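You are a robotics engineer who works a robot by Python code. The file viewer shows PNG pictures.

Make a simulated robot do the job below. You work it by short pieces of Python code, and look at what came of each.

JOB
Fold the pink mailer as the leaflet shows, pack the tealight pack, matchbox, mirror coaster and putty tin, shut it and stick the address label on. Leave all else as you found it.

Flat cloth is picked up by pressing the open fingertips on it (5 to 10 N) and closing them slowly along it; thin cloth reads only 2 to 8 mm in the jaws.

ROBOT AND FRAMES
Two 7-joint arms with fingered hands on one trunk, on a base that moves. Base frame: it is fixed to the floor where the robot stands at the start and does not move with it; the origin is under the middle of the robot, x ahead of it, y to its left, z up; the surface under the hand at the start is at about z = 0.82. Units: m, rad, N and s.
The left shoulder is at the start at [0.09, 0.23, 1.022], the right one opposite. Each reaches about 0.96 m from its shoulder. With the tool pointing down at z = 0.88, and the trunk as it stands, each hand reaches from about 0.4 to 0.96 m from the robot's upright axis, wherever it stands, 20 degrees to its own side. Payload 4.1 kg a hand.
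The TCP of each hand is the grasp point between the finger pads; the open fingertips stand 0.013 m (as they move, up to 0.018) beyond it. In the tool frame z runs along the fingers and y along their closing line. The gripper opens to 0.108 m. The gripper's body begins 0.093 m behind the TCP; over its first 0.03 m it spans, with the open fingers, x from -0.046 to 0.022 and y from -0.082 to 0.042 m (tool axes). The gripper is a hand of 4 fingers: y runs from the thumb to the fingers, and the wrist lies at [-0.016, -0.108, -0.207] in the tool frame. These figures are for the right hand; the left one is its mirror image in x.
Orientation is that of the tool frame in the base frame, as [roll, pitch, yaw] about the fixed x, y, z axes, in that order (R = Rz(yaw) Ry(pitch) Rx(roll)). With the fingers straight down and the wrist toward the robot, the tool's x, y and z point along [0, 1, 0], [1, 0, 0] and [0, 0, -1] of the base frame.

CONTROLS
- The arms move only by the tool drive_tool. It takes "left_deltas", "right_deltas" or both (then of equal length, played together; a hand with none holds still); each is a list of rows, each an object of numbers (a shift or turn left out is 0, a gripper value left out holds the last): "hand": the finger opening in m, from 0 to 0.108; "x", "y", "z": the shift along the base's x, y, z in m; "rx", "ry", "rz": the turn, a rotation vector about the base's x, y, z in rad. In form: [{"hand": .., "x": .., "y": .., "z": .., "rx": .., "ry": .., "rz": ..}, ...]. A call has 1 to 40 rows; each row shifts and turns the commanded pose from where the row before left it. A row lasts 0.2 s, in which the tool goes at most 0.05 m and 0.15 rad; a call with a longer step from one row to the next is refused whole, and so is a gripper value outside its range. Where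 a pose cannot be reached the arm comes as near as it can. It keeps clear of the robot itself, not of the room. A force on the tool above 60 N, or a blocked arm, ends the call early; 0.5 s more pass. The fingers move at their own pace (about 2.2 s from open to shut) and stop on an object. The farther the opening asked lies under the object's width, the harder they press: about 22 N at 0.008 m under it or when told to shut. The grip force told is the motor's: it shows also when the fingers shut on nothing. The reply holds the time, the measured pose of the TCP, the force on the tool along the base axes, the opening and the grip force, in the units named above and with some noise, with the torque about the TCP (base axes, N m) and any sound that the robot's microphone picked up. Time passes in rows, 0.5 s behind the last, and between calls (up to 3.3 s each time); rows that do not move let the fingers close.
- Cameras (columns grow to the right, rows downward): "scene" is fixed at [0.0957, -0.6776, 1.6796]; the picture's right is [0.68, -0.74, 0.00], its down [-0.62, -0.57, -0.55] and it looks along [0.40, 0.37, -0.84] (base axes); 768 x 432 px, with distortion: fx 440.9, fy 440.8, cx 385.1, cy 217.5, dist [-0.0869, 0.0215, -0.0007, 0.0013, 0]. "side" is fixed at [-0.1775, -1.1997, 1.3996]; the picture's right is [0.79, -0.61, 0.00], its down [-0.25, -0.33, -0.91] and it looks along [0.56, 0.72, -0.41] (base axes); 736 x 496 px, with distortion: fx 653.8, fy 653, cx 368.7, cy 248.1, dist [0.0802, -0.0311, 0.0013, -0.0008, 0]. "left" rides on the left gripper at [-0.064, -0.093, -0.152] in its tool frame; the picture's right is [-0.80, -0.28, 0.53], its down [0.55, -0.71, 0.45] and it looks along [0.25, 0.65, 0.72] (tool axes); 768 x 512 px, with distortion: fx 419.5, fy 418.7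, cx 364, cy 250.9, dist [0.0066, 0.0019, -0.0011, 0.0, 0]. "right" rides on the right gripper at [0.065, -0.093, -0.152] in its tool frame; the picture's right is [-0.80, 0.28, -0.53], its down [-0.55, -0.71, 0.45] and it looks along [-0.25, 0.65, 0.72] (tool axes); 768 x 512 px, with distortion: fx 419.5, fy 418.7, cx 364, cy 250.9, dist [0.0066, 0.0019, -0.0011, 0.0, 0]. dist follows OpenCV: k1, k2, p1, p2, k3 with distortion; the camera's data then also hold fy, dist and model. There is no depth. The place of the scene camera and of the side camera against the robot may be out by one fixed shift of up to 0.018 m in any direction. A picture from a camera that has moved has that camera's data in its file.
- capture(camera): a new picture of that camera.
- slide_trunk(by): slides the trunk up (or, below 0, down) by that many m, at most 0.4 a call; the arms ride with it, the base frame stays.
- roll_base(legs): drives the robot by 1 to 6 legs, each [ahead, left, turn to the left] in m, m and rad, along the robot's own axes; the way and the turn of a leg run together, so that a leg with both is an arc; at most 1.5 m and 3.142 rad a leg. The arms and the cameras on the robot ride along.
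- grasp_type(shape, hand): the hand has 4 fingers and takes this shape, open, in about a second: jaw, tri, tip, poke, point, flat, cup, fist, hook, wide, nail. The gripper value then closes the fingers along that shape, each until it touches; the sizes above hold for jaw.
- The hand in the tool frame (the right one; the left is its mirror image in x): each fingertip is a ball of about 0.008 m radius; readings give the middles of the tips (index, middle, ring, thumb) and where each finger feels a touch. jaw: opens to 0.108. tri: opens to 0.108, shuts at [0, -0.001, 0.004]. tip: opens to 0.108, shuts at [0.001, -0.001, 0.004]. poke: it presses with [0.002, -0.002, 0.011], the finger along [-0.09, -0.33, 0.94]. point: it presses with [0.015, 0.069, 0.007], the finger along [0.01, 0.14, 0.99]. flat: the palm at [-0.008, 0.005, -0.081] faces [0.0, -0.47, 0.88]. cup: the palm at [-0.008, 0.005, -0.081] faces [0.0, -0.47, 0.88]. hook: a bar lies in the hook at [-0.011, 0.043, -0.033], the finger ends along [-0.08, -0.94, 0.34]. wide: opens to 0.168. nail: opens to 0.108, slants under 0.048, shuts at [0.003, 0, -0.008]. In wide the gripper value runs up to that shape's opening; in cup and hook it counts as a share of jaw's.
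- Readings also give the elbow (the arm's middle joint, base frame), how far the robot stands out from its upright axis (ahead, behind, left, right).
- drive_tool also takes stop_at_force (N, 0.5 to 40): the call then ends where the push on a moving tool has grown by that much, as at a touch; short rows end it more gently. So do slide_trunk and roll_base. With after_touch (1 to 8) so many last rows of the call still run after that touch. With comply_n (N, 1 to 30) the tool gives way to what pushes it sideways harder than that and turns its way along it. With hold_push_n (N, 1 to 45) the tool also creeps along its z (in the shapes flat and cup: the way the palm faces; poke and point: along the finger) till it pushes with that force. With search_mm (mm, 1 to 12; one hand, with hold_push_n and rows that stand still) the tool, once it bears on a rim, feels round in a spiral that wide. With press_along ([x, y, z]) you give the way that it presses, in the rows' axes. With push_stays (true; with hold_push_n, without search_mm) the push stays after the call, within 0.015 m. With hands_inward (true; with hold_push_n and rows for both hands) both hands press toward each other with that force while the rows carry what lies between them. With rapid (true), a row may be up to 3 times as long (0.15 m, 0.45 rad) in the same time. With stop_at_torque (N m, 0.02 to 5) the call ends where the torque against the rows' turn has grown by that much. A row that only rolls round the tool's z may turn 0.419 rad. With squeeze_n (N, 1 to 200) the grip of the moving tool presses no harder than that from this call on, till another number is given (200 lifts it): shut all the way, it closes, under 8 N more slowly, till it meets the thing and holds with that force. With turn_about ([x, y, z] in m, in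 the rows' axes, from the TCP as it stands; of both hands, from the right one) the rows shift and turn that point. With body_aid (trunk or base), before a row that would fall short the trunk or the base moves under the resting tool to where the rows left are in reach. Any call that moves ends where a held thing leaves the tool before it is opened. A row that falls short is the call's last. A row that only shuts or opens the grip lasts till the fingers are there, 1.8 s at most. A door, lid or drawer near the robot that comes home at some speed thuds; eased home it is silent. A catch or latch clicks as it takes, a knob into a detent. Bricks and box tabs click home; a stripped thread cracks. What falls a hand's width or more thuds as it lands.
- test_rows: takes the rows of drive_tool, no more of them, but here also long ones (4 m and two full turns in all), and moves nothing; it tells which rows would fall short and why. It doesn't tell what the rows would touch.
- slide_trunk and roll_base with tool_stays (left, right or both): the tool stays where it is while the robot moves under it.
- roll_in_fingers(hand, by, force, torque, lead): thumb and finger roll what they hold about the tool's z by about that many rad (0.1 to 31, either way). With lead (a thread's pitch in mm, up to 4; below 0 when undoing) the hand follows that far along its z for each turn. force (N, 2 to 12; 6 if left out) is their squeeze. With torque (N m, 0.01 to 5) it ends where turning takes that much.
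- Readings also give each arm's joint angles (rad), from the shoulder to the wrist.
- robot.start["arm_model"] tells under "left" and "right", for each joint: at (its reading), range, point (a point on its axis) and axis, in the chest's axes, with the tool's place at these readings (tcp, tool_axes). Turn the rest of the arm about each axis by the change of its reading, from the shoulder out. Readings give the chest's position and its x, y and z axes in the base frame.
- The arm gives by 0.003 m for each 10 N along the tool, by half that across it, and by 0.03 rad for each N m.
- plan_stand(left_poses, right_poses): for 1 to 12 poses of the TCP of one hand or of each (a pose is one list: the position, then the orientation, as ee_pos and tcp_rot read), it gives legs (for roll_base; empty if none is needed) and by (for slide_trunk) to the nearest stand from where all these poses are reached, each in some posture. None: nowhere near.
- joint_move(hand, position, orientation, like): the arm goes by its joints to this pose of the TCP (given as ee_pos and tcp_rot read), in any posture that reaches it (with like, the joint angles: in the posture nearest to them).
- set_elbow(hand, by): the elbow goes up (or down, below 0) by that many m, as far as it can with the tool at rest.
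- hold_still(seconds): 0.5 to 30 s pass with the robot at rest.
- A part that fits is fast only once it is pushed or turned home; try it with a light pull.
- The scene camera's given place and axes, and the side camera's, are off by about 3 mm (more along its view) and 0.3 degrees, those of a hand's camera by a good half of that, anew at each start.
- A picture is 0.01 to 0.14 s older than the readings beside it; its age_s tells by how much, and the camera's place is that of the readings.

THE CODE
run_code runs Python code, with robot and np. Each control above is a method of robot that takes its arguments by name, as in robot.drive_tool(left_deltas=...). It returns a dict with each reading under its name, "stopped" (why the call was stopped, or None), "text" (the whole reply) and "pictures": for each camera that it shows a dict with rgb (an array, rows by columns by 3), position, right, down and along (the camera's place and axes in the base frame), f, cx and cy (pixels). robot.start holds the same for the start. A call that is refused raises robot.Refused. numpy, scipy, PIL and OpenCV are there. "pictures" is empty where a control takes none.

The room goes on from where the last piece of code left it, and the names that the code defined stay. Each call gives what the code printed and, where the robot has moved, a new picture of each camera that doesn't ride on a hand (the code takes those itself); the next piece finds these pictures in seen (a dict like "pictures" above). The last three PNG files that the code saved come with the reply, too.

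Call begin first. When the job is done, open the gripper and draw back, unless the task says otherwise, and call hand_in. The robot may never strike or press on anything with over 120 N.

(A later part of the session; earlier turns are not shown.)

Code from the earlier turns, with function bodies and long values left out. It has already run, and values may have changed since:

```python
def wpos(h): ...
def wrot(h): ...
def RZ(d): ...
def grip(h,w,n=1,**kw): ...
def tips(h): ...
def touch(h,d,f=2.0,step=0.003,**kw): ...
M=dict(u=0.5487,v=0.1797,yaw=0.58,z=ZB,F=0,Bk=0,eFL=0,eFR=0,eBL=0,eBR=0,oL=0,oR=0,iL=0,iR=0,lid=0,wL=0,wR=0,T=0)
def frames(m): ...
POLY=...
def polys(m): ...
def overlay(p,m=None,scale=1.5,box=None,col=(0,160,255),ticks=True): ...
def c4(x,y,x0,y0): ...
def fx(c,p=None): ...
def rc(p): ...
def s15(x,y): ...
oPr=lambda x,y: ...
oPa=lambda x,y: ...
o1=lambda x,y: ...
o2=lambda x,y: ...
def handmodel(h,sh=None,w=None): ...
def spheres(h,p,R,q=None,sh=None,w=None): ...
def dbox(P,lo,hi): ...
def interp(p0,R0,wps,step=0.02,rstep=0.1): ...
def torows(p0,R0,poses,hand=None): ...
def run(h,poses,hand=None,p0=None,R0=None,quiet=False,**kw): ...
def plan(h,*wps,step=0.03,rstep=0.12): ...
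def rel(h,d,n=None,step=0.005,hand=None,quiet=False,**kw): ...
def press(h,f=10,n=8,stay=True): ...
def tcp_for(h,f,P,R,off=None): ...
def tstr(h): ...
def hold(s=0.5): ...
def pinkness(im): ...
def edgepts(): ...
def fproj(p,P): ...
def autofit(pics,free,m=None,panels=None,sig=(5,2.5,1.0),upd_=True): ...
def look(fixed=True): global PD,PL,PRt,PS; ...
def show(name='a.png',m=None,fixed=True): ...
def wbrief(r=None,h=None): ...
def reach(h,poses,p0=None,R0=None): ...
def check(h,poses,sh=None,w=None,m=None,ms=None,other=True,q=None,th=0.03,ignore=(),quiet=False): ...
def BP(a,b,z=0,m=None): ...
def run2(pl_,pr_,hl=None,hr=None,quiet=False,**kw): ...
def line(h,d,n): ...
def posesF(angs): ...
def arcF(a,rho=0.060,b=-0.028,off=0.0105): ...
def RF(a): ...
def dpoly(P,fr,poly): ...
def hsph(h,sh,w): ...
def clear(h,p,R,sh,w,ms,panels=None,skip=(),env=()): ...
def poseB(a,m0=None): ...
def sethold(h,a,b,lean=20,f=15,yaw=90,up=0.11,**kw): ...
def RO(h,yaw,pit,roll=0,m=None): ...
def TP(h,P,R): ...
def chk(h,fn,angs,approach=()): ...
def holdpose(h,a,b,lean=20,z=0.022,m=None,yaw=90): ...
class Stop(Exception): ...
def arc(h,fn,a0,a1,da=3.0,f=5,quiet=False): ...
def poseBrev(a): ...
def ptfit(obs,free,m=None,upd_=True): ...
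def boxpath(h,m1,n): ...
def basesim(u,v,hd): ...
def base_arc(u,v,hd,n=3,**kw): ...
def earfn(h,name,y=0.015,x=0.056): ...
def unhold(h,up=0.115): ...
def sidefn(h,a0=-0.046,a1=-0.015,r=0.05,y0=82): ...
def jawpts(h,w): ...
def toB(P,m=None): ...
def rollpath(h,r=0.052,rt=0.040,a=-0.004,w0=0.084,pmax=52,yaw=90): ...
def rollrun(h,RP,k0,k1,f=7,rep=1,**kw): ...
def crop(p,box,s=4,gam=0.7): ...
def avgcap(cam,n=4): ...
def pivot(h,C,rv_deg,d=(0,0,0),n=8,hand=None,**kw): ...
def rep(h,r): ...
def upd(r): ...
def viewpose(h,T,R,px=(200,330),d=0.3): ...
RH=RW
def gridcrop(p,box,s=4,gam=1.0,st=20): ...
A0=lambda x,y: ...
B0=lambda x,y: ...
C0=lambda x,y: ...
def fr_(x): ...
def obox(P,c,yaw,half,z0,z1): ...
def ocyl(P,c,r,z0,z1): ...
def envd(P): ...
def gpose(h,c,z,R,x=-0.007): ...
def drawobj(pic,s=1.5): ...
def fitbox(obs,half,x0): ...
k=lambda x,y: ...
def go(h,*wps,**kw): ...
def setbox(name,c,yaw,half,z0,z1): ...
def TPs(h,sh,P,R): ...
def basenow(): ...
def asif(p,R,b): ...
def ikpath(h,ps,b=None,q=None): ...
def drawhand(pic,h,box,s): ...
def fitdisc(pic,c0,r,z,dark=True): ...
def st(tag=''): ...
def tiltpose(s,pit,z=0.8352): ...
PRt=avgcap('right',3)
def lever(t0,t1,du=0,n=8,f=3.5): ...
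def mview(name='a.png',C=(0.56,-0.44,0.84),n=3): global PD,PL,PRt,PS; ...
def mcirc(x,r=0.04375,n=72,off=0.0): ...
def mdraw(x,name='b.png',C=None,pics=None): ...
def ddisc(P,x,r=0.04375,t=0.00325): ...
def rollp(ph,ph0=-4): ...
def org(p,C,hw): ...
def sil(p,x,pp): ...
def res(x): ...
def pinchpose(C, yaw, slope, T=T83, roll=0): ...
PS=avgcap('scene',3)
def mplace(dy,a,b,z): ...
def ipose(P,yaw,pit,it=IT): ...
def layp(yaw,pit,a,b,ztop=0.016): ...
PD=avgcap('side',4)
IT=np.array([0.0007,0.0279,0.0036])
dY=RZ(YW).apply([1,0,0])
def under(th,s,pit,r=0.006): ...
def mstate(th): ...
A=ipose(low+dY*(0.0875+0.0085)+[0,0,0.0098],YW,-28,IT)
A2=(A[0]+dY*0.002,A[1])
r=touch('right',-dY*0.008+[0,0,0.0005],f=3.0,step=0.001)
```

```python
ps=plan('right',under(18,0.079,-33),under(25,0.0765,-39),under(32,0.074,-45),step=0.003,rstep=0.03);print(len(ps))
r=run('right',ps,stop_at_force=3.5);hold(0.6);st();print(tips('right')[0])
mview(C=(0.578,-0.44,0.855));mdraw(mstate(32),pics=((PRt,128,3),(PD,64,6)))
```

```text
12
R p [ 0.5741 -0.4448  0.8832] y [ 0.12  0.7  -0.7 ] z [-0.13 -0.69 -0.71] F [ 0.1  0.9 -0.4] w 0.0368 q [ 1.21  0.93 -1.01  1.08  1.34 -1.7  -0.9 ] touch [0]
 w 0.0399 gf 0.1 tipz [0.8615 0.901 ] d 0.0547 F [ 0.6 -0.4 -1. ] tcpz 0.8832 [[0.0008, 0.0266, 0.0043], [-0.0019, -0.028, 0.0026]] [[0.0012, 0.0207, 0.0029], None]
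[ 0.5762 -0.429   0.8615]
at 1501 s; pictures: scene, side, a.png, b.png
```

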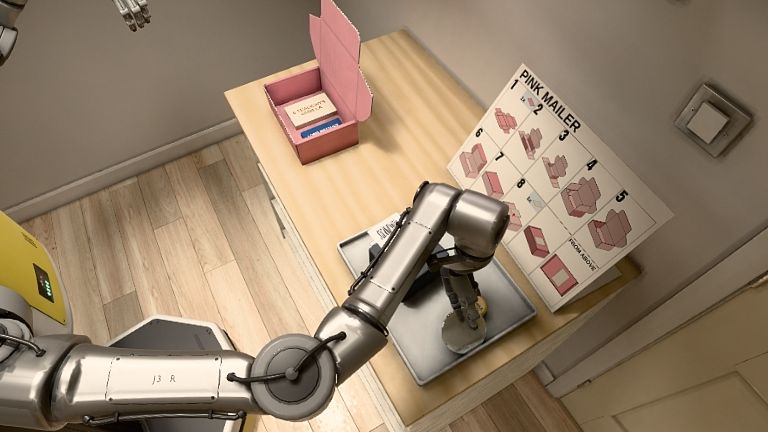

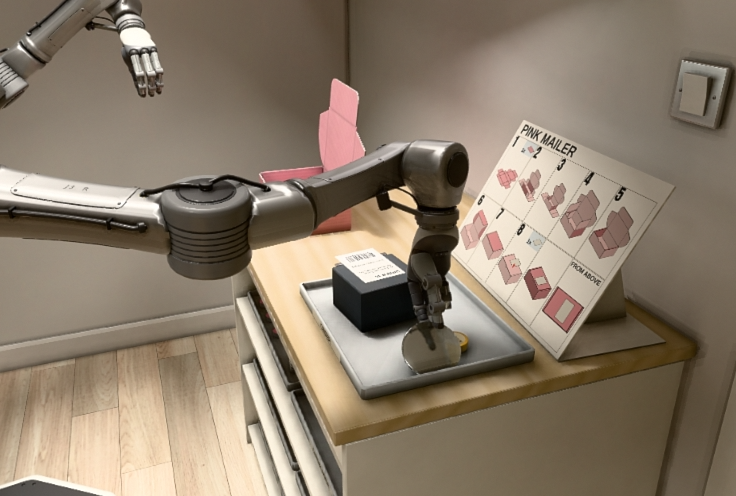

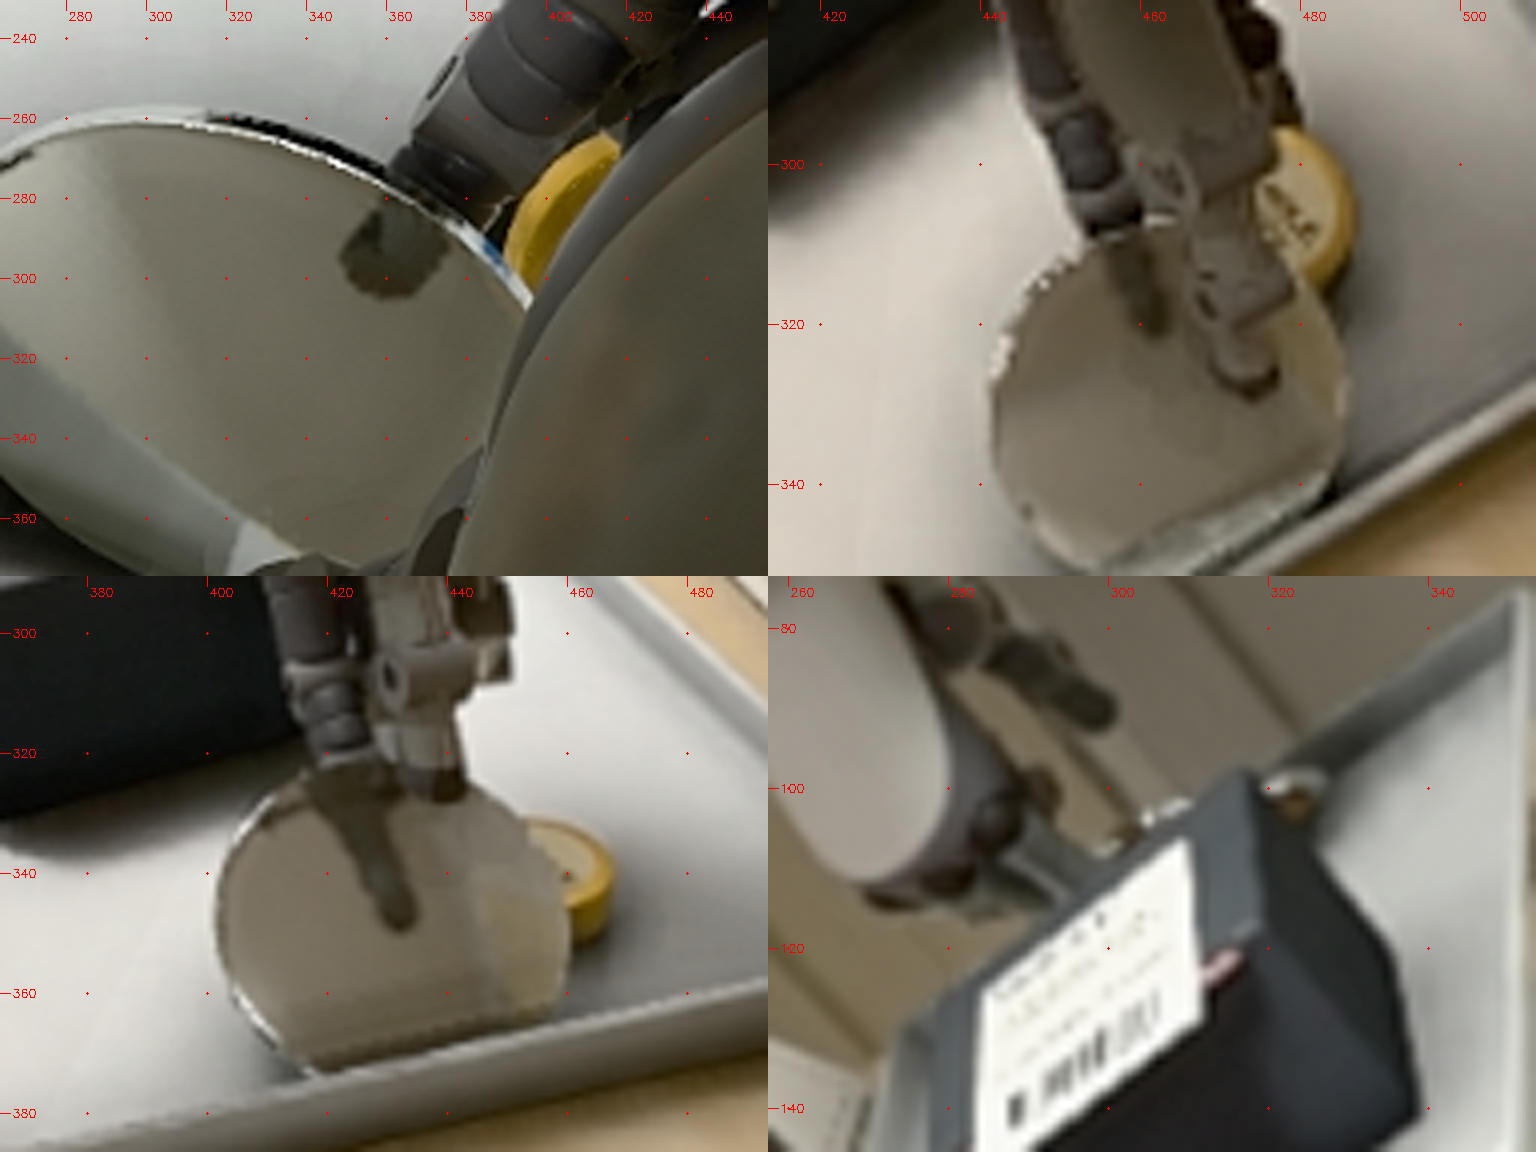

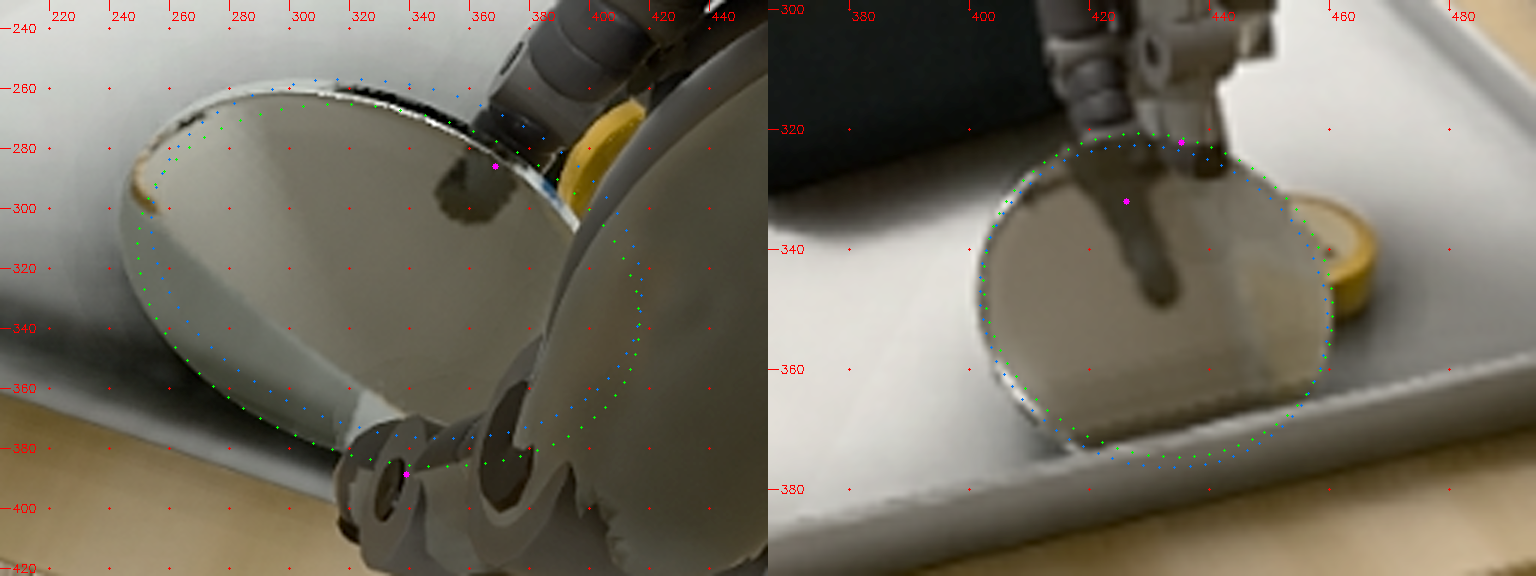

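```python
r=upd(robot.drive_tool(right_deltas=[{'hand':float(w)} for w in(0.036,0.032,0.028,0.024,0.020,0.016)],squeeze_n=8));hold(0.6);st()
r=grip('right',0.0,1,squeeze_n=14);hold(1.0);st();print(tips('right')[[0,3]])
mview(C=(0.578,-0.44,0.855));mdraw(mstate(46),pics=((PRt,128,3),(PD,64,6)))
```

```text
w 0.0155 gf 0.1 tipz [0.8694 0.8927] d 0.0319 F [-0.9  0.3 -0.5] tcpz 0.8831 [[0.0, 0.0154, 0.004], [0.0004, -0.0165, 0.0028]] None
 w 0.0019 gf 14.2 tipz [0.8741 0.8863] d 0.0174 F [1.2 0.6 0.3] tcpz 0.8832 [[0.0083, 0.0082, 0.0048], [0.0011, -0.0076, 0.0031]] [[0.0065, 0.0041, 0.0049], [0.0028, -0.0029, 0.003]]
[[ 0.5651 -0.4404  0.8741]
 [ 0.5704 -0.4516  0.8863]]
at 1507 s; pictures: scene, side, a.png, b.png
```

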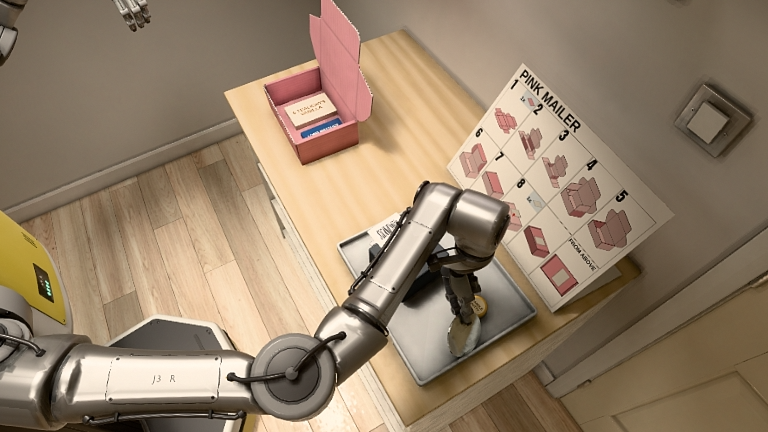

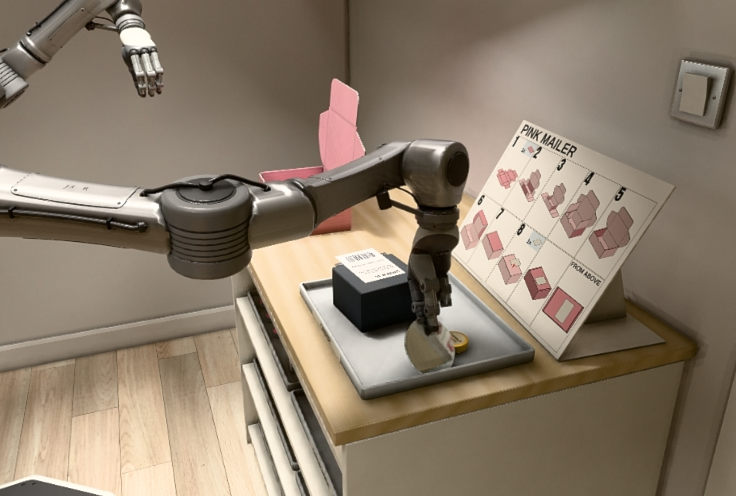

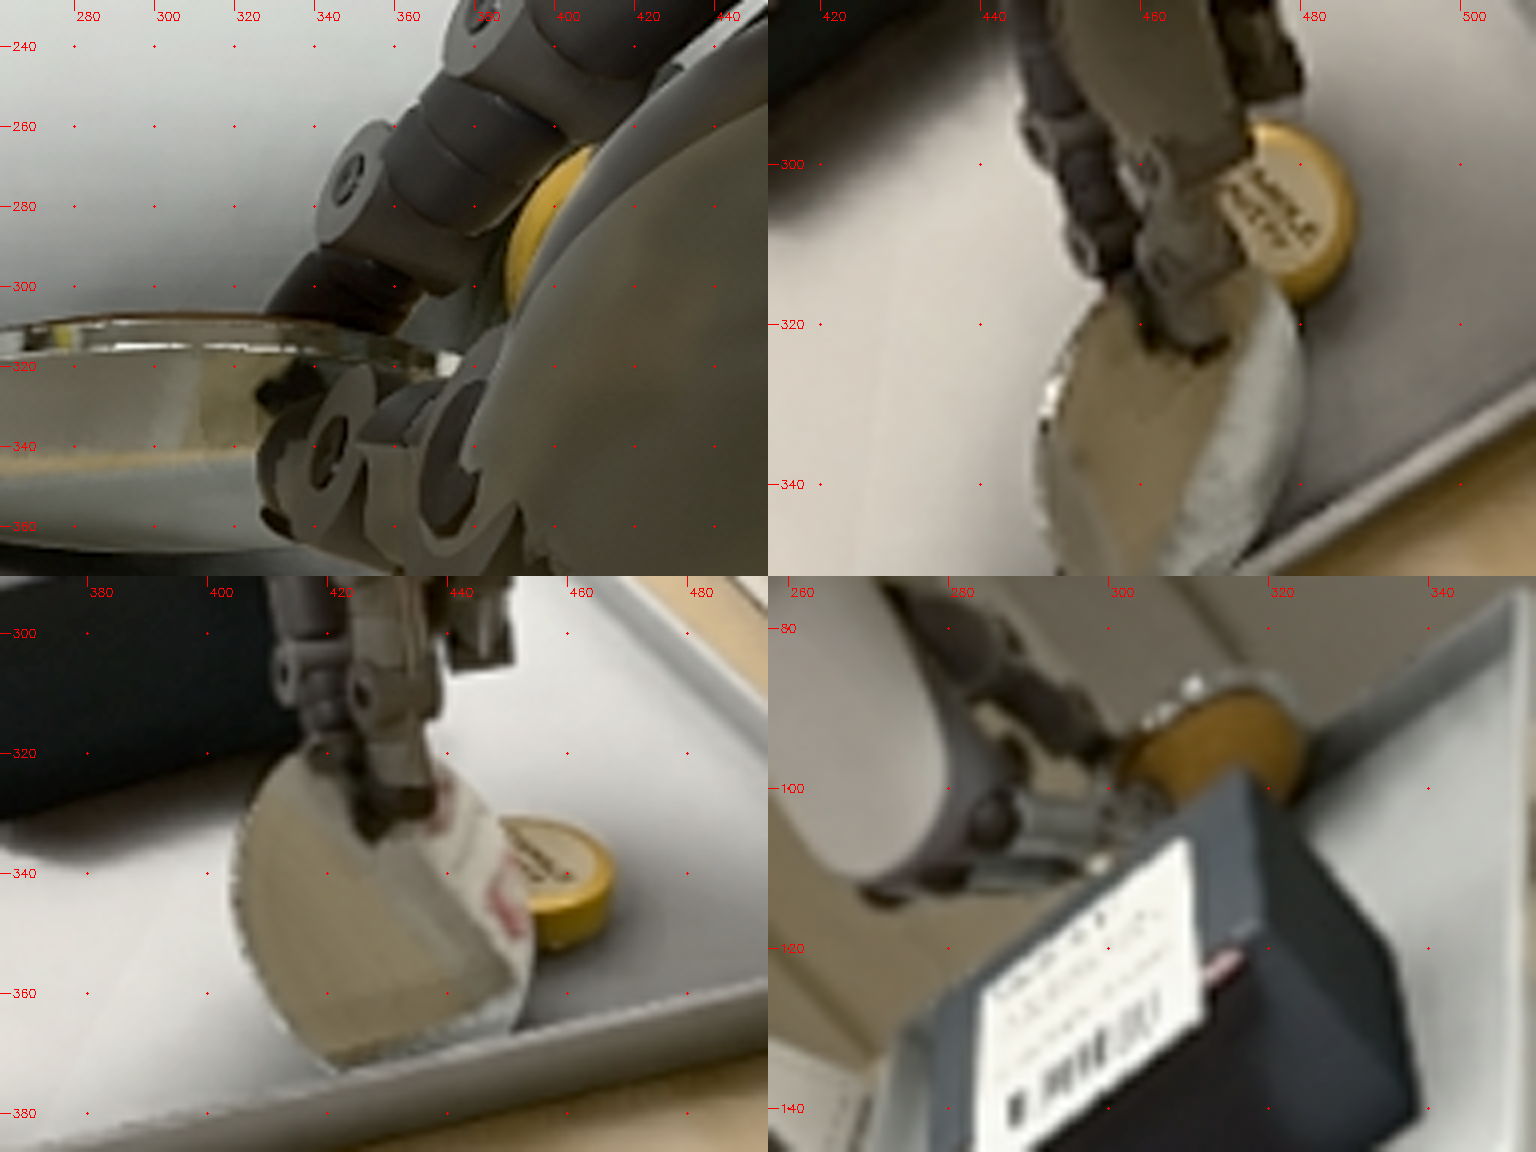

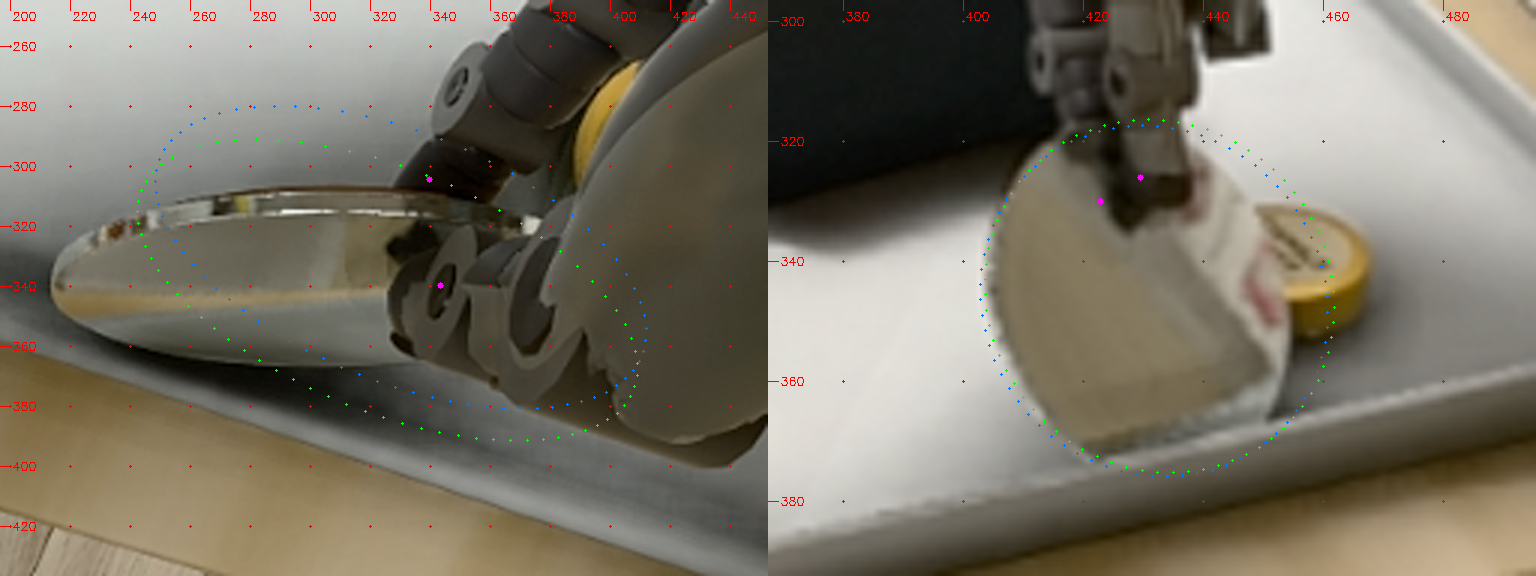

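```python
hold(1.5);st()
r=grip('right',0.0,3,squeeze_n=8);hold(1.0);st();hold(1.0);st()
PRt=avgcap('right',2);PD=avgcap('side',2);mdraw(mstate(46),pics=((PRt,128,3),(PD,64,6)))
```

```text
w 0.002 gf 13.7 tipz [0.8737 0.8861] d 0.0162 F [0.4 0.2 0. ] tcpz 0.883 [[0.0033, 0.0083, 0.0049], [0.0011, -0.0076, 0.0031]] [[0.0035, 0.0043, 0.0054], [0.0024, -0.0034, 0.0021]]
 w 0.0018 gf 7.9 tipz [0.873  0.8876] d 0.0189 F [ 0.4 -0.4 -0.1] tcpz 0.8831 [[0.0021, 0.0096, 0.0048], [0.0011, -0.0092, 0.0028]] [[0.0015, 0.0045, 0.0053], [0.0002, -0.0033, 0.0027]]
 w 0.0013 gf 8.0 tipz [0.873  0.8876] d 0.0189 F [-0.6  0.5  0.6] tcpz 0.8831 [[0.0021, 0.0096, 0.0048], [0.0011, -0.0092, 0.0028]] [[0.0017, 0.0051, 0.0045], [0.0006, -0.0031, 0.0038]]
at 1512 s; pictures: scene, side, b.png
```

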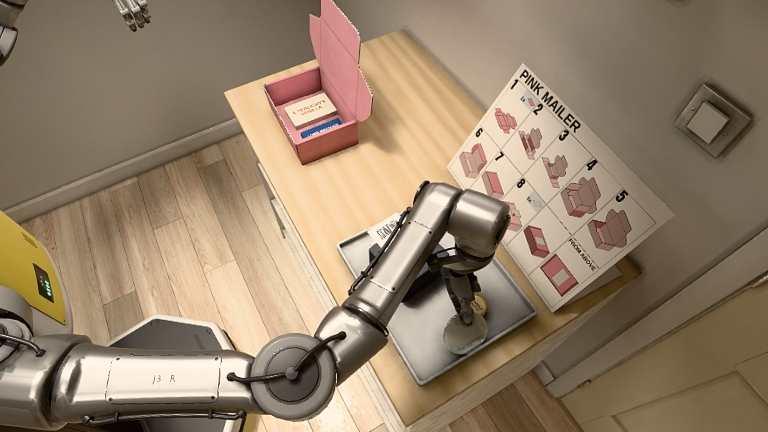

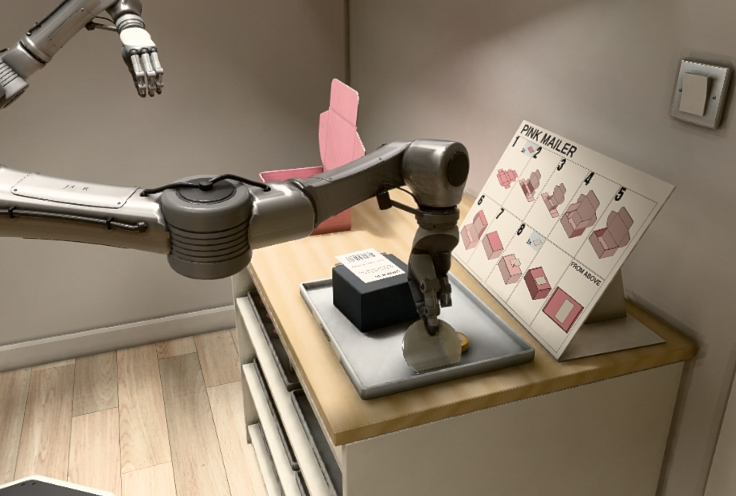

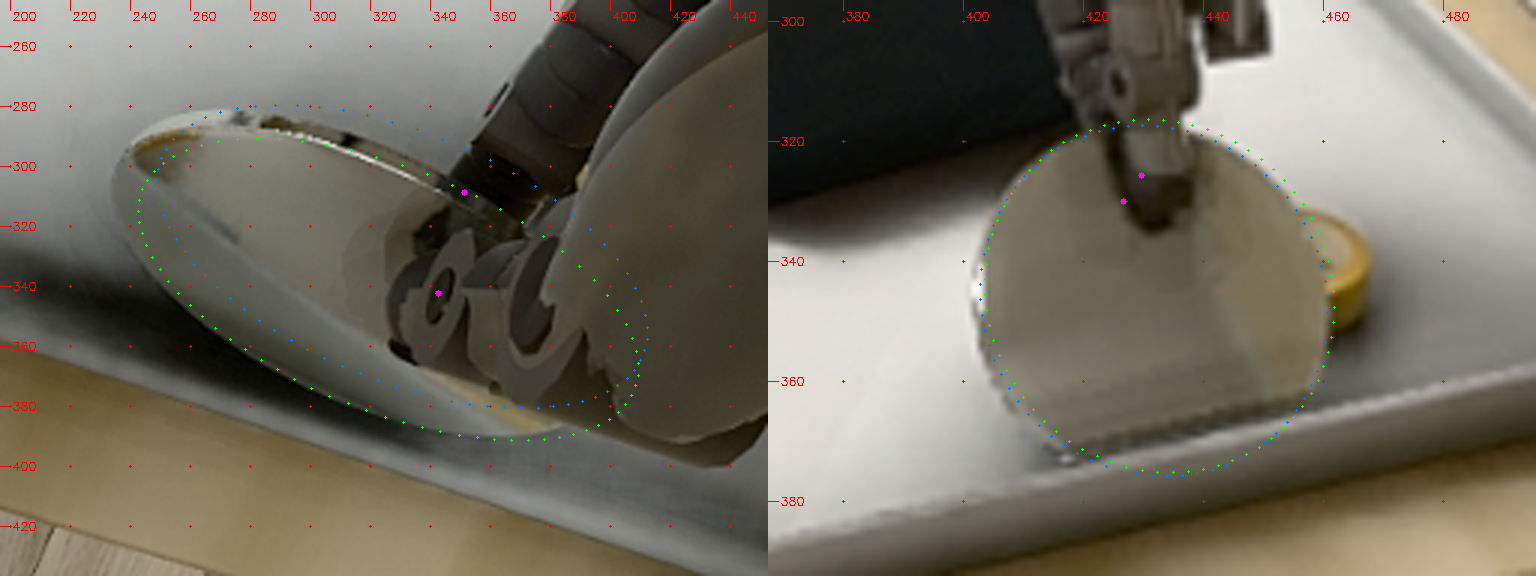

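```python
rel('right',(0,0.008,0.008),n=4,quiet=True);st()
LOW=np.array([0,0,0.004+0.0705])
def mlow(P,yaw,pit):
    R=RH('right',yaw,pit);return np.array(P)-R.apply(LOW),R
print(wpos('right')+wrot('right').apply(LOW))
go('right',mlow([0.555,-0.45,0.836],80,-10),step=0.008,rstep=0.06);st()
p0,R0=wpos('right'),wrot('right')
r=run('right',[(p0+d,R0) for d in np.array([[-0.015,0,0.0],[0,0,0.0],[0,0.015,0.0],[0,0,0],[0,0,0.015],[0,0,0],[0,0,0]])],quiet=True);print(r['stopped']);hold(2);st()
PRt=avgcap('right',2);PD=avgcap('side',2)
def heldx(c=(0,0,0.004+0.0268)):
    R=wrot('right');n=-R.apply([0,1,0]);ax=np.cross([0,0,1],n);ax*=np.degrees(np.arccos(n[2]))/np.linalg.norm(ax)
    return np.r_[wpos('right')+R.apply(c),ax[:2]]
mdraw(heldx(),pics=((PRt,128,3),(PD,64,6)))
```

```text
w 0.001 gf 8.1 tipz [0.8823 0.8969] d 0.0189 F [ 0.5 -0.9 -1.1] tcpz 0.8924 [[0.0021, 0.0096, 0.0048], [0.0011, -0.0092, 0.0028]] [[0.0011, 0.0051, 0.0057], [0.0013, -0.0037, 0.0037]]
[ 0.5636 -0.4881  0.8393]
  chk right n 11 jm 0.31  disp:31(mid0@0)
R p [ 0.5571 -0.4373  0.9067] y [ 0.17  0.97 -0.17] z [-0.03 -0.17 -0.99] F [ 0.1 -0.1 -0.4] w 0.0021 q [ 1.05  1.1  -0.66  1.14  1.73 -1.58 -1.03] touch [0, 3]
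 w 0.0021 gf 7.7 tipz [0.9012 0.9055] d 0.0181 F [ 0.1 -0.1 -0.4] tcpz 0.9067 [[0.0007, 0.0089, 0.004], [0.0011, -0.0092, 0.0028]] [[0.0015, 0.0038, 0.0046], [0.0014, -0.0024, 0.0032]]
None
 w 0.0014 gf 8.1 tipz [0.8996 0.9054] d 0.018 F [-0.4  0.3  0.1] tcpz 0.9066 [[0.0004, 0.0086, 0.0056], [0.0011, -0.0092, 0.0028]] [[0.0009, 0.0043, 0.0049], [0.0009, -0.0033, 0.0025]]
at 1520 s; pictures: scene, side, b.png
```

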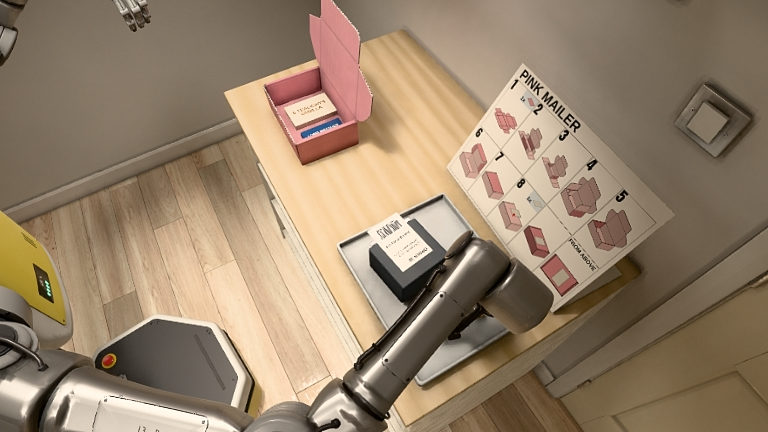

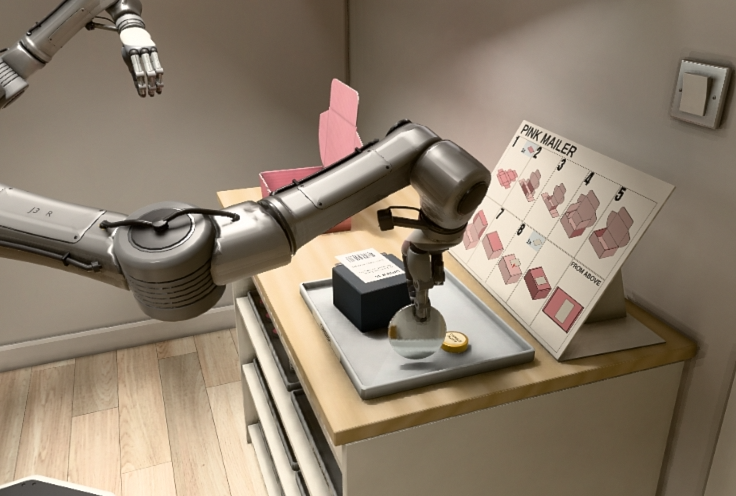

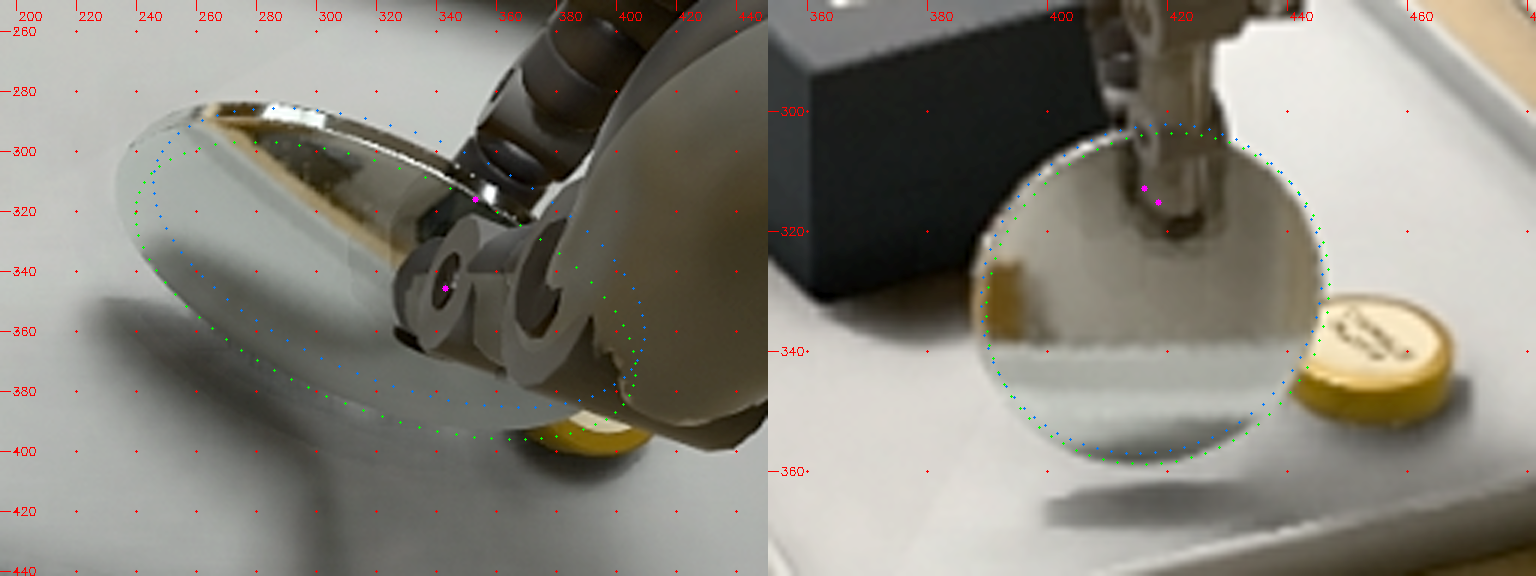

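```python
go('right',mlow([0.555,-0.45,0.925],80,-10),mlow([0.55,-0.13,0.925],85,-10),mlow([0.54,-0.07,0.85],88,-10),step=0.025);st()
print(ikpath('right',[(wpos('right'),wrot('right'))],b=(-0.09,0.10,8)))
p_,R_=wpos('left'),wrot('left');print(p_)
r=base_arc(-0.09,0.10,8,n=1,tool_stays='right');st();rep('right',r);print(wpos('left'))
```

```text
chk right n 21 jm 0.29  
R p [ 0.5439 -0.0565  0.9215] y [ 0.04  0.98 -0.17] z [-0.01 -0.17 -0.98] F [ 0.3  0.5 -1.1] w 0.0021 q [ 1.29  0.64 -0.82  1.34  1.56 -1.47 -0.51] touch [0, 3]
 w 0.0021 gf 7.9 tipz [0.9152 0.9203] d 0.0182 F [ 0.3  0.5 -1.1] tcpz 0.9215 [[0.0006, 0.0089, 0.0048], [0.0011, -0.0092, 0.0028]] [[0.0007, 0.0046, 0.0034], [0.0006, -0.0027, 0.0031]]
(array([ 0.989 ,  1.073 , -0.6608,  1.8983,  1.6941, -1.4593, -0.4265]), 0.55, 0.0)
[0.2385 0.4779 1.0791]
base [-0.0925  0.0993  0.    ] 8.3634921598545 None
 w 0.0021 gf 8.3 tipz [0.9167 0.9218] d 0.0182 F [-0.1  0.2 -0.1] tcpz 0.923 [[0.0006, 0.0089, 0.0048], [0.0011, -0.0092, 0.0028]] [[0.0006, 0.0039, 0.0045], [0.0016, -0.0034, 0.0027]]
w 0.0021 gf 7.9 [[-0.0042, -0.2512, 0.0934], [0.0052, -0.2502, 0.1617], [-0.005, -0.2687, 0.0985]] F [ 0.3  0.3 -0.7] other [ 0.1 -0.2  1.2]  []
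[0.3427 0.6342 1.0793]
at 1531 s; pictures: scene, side
```

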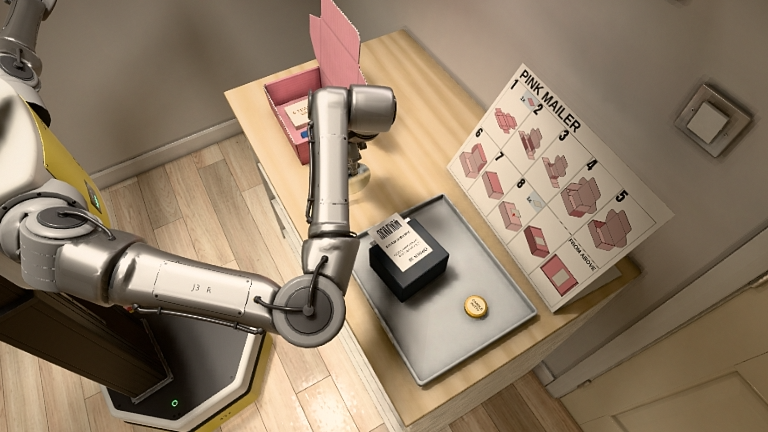

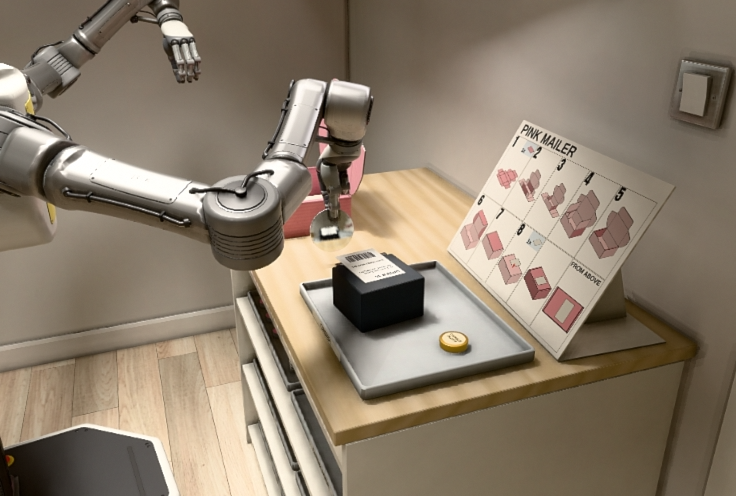

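```python
YW=90+M['yaw'];dY=RZ(YW).apply([1,0,0]);low=BP(0.006,-0.058,0.012)
def setl(th,pit,dz=0):
    t=np.radians(th);P=low+dY*(0.00325*np.sin(t))*-1+[0,0,0.00325*np.cos(t)+dz]
    return mlow(P,YW,pit)
def under2(th,s,pit,r=0.006):
    t=np.radians(th);P=low+dY*(s*np.cos(t)+r*np.sin(t))+[0,0,s*np.sin(t)-r*np.cos(t)]
    return ipose(P,YW,pit,IT)
E1=setl(46,-44);print(E1[0],under2(32,0.074,-44)[0])
ps=plan('right',mlow([0.54,-0.07,0.925],88,-10),mlow([0.545,0.15,0.925],YW,-15),setl(46,-35,0.05),setl(46,-44,0.01),E1)
q,b=check('right',ps,w=0.003);print(reach('right',ps))
# mirror itself against the box
fr=frames(M);dm=9
for p,R in ps:
    t=np.linspace(0,6.283,24);P=p+R.apply(np.stack([0.04375*np.cos(t),0*t,0.031+0.04375*np.sin(t)],1))
    dm=min(dm,min(dpoly(P,fr[k_],POLY[k_]).min() for k_ in POLY if k_!='base'))
print('mirror clear',dm)
WP2=[under2(32,0.074,-44),under2(25,0.0765,-38),under2(19,0.079,-32),ipose(low+dY*0.082+[0,0,0.004+0.011],YW,-28,IT),ipose(low+dY*0.099+[0,0,0.004+0.011],YW,-24,IT)]
for w_ in WP2: print((w_[0]+w_[1].apply(IT)-BP(0,0,0)).round(4),clear('right',*w_,'tip',0.04,[M],env=('tea','match')),clear('right',*w_,'tip',0.04,[M]))
check('right',WP2,w=0.04,q=q)
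```

```text
[0.5552 0.1931 0.8911] [0.5559 0.192  0.8914]
  chk right n 17 jm 0.24  T:21(wrist@16) lid:21(wrist@16)
True
mirror clear 0.020305992529925293
[0.0062 0.0078 0.0461] (np.float64(0.021949817035906156), 'tea', 'idxTIP') (np.float64(0.027496466693305875), 'T', 'wrist')
[0.0063 0.0137 0.0389] (np.float64(0.014695637830036475), 'tea', 'idxTIP') (np.float64(0.02702390680040776), 'T', 'wrist')
[0.0064 0.0185 0.032 ] (np.float64(0.007831224065734894), 'tea', 'idxTIP') (np.float64(0.02383122406573491), 'base', 'idxTIP')
[0.0065 0.0239 0.027 ] (np.float64(0.0027732608778142723), 'tea', 'idxTIP') (np.float64(0.018773260877814286), 'base', 'idxTIP')
[0.0069 0.0409 0.027 ] (np.float64(0.0027631750886248987), 'tea', 'idxTIP') (np.float64(0.018763175088624913), 'base', 'idxTIP')
  chk right n 5 jm 0.26  tea:3(idxTIP@4) lid:18(wrist@4) base:19(idxTIP@4) T:19(wrist@2) table:22(idxTIP@4) iL:25(mid0@4) sL:26(mid0@4)
at 1531 s; pictures: scene, side
```

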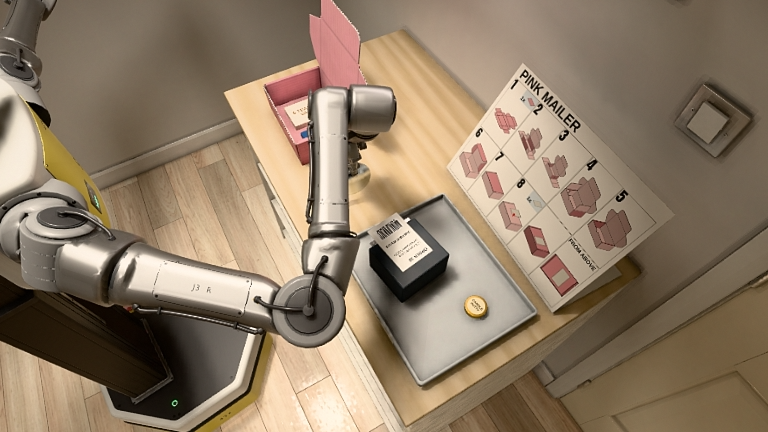

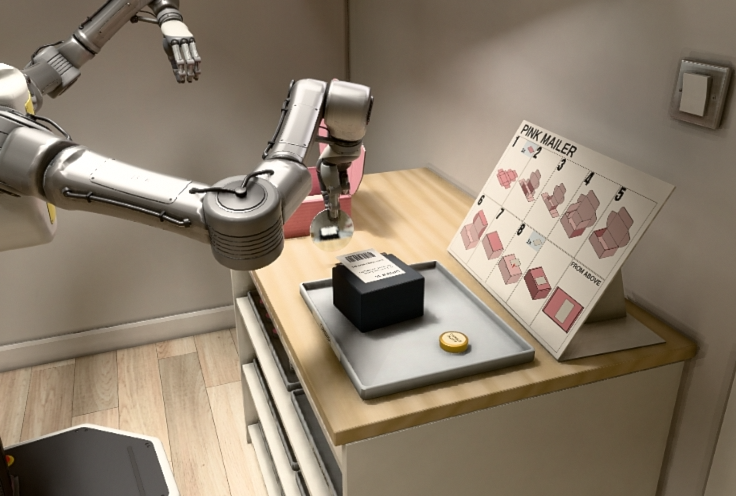

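```python
go('right',mlow([0.54,-0.07,0.925],88,-10),mlow([0.545,0.15,0.925],YW,-15),setl(46,-35,0.05),step=0.02,rstep=0.08)
go('right',setl(46,-44,0.010),step=0.008,rstep=0.05,stop_at_force=3);st()
look();show('a.png');mdraw(heldx(),pics=((PRt,128,3),(PS,48,8)))
```

```text
chk right n 21 jm 0.27  T:29(wrist@20)
R p [0.5542 0.1814 0.9476] y [ 0.02  0.82 -0.57] z [-0.01 -0.57 -0.82] F [ 0.7 -0.7 -0.7] w 0.0019 q [ 1.49  0.43 -1.04  1.41  1.5  -1.75 -0.16] touch [0, 3]
  chk right n 6 jm 0.23  T:22(wrist@5) lid:23(wrist@5)
R p [0.556  0.1945 0.9013] y [ 0.02  0.72 -0.69] z [-0.01 -0.69 -0.72] F [ 0.3 -0.2  0.4] w 0.0019 q [ 1.5   0.31 -1.16  1.26  1.45 -1.77 -0.18] touch [0, 3]
 w 0.0019 gf 8.0 tipz [0.8917 0.9056] d 0.0182 F [ 0.3 -0.2  0.4] tcpz 0.9013 [[0.0006, 0.0089, 0.0048], [0.0011, -0.0092, 0.0028]] [[0.0011, 0.0053, 0.0044], [0.002, -0.0025, 0.0032]]
at 1539 s; pictures: scene, side, a.png, b.png
```

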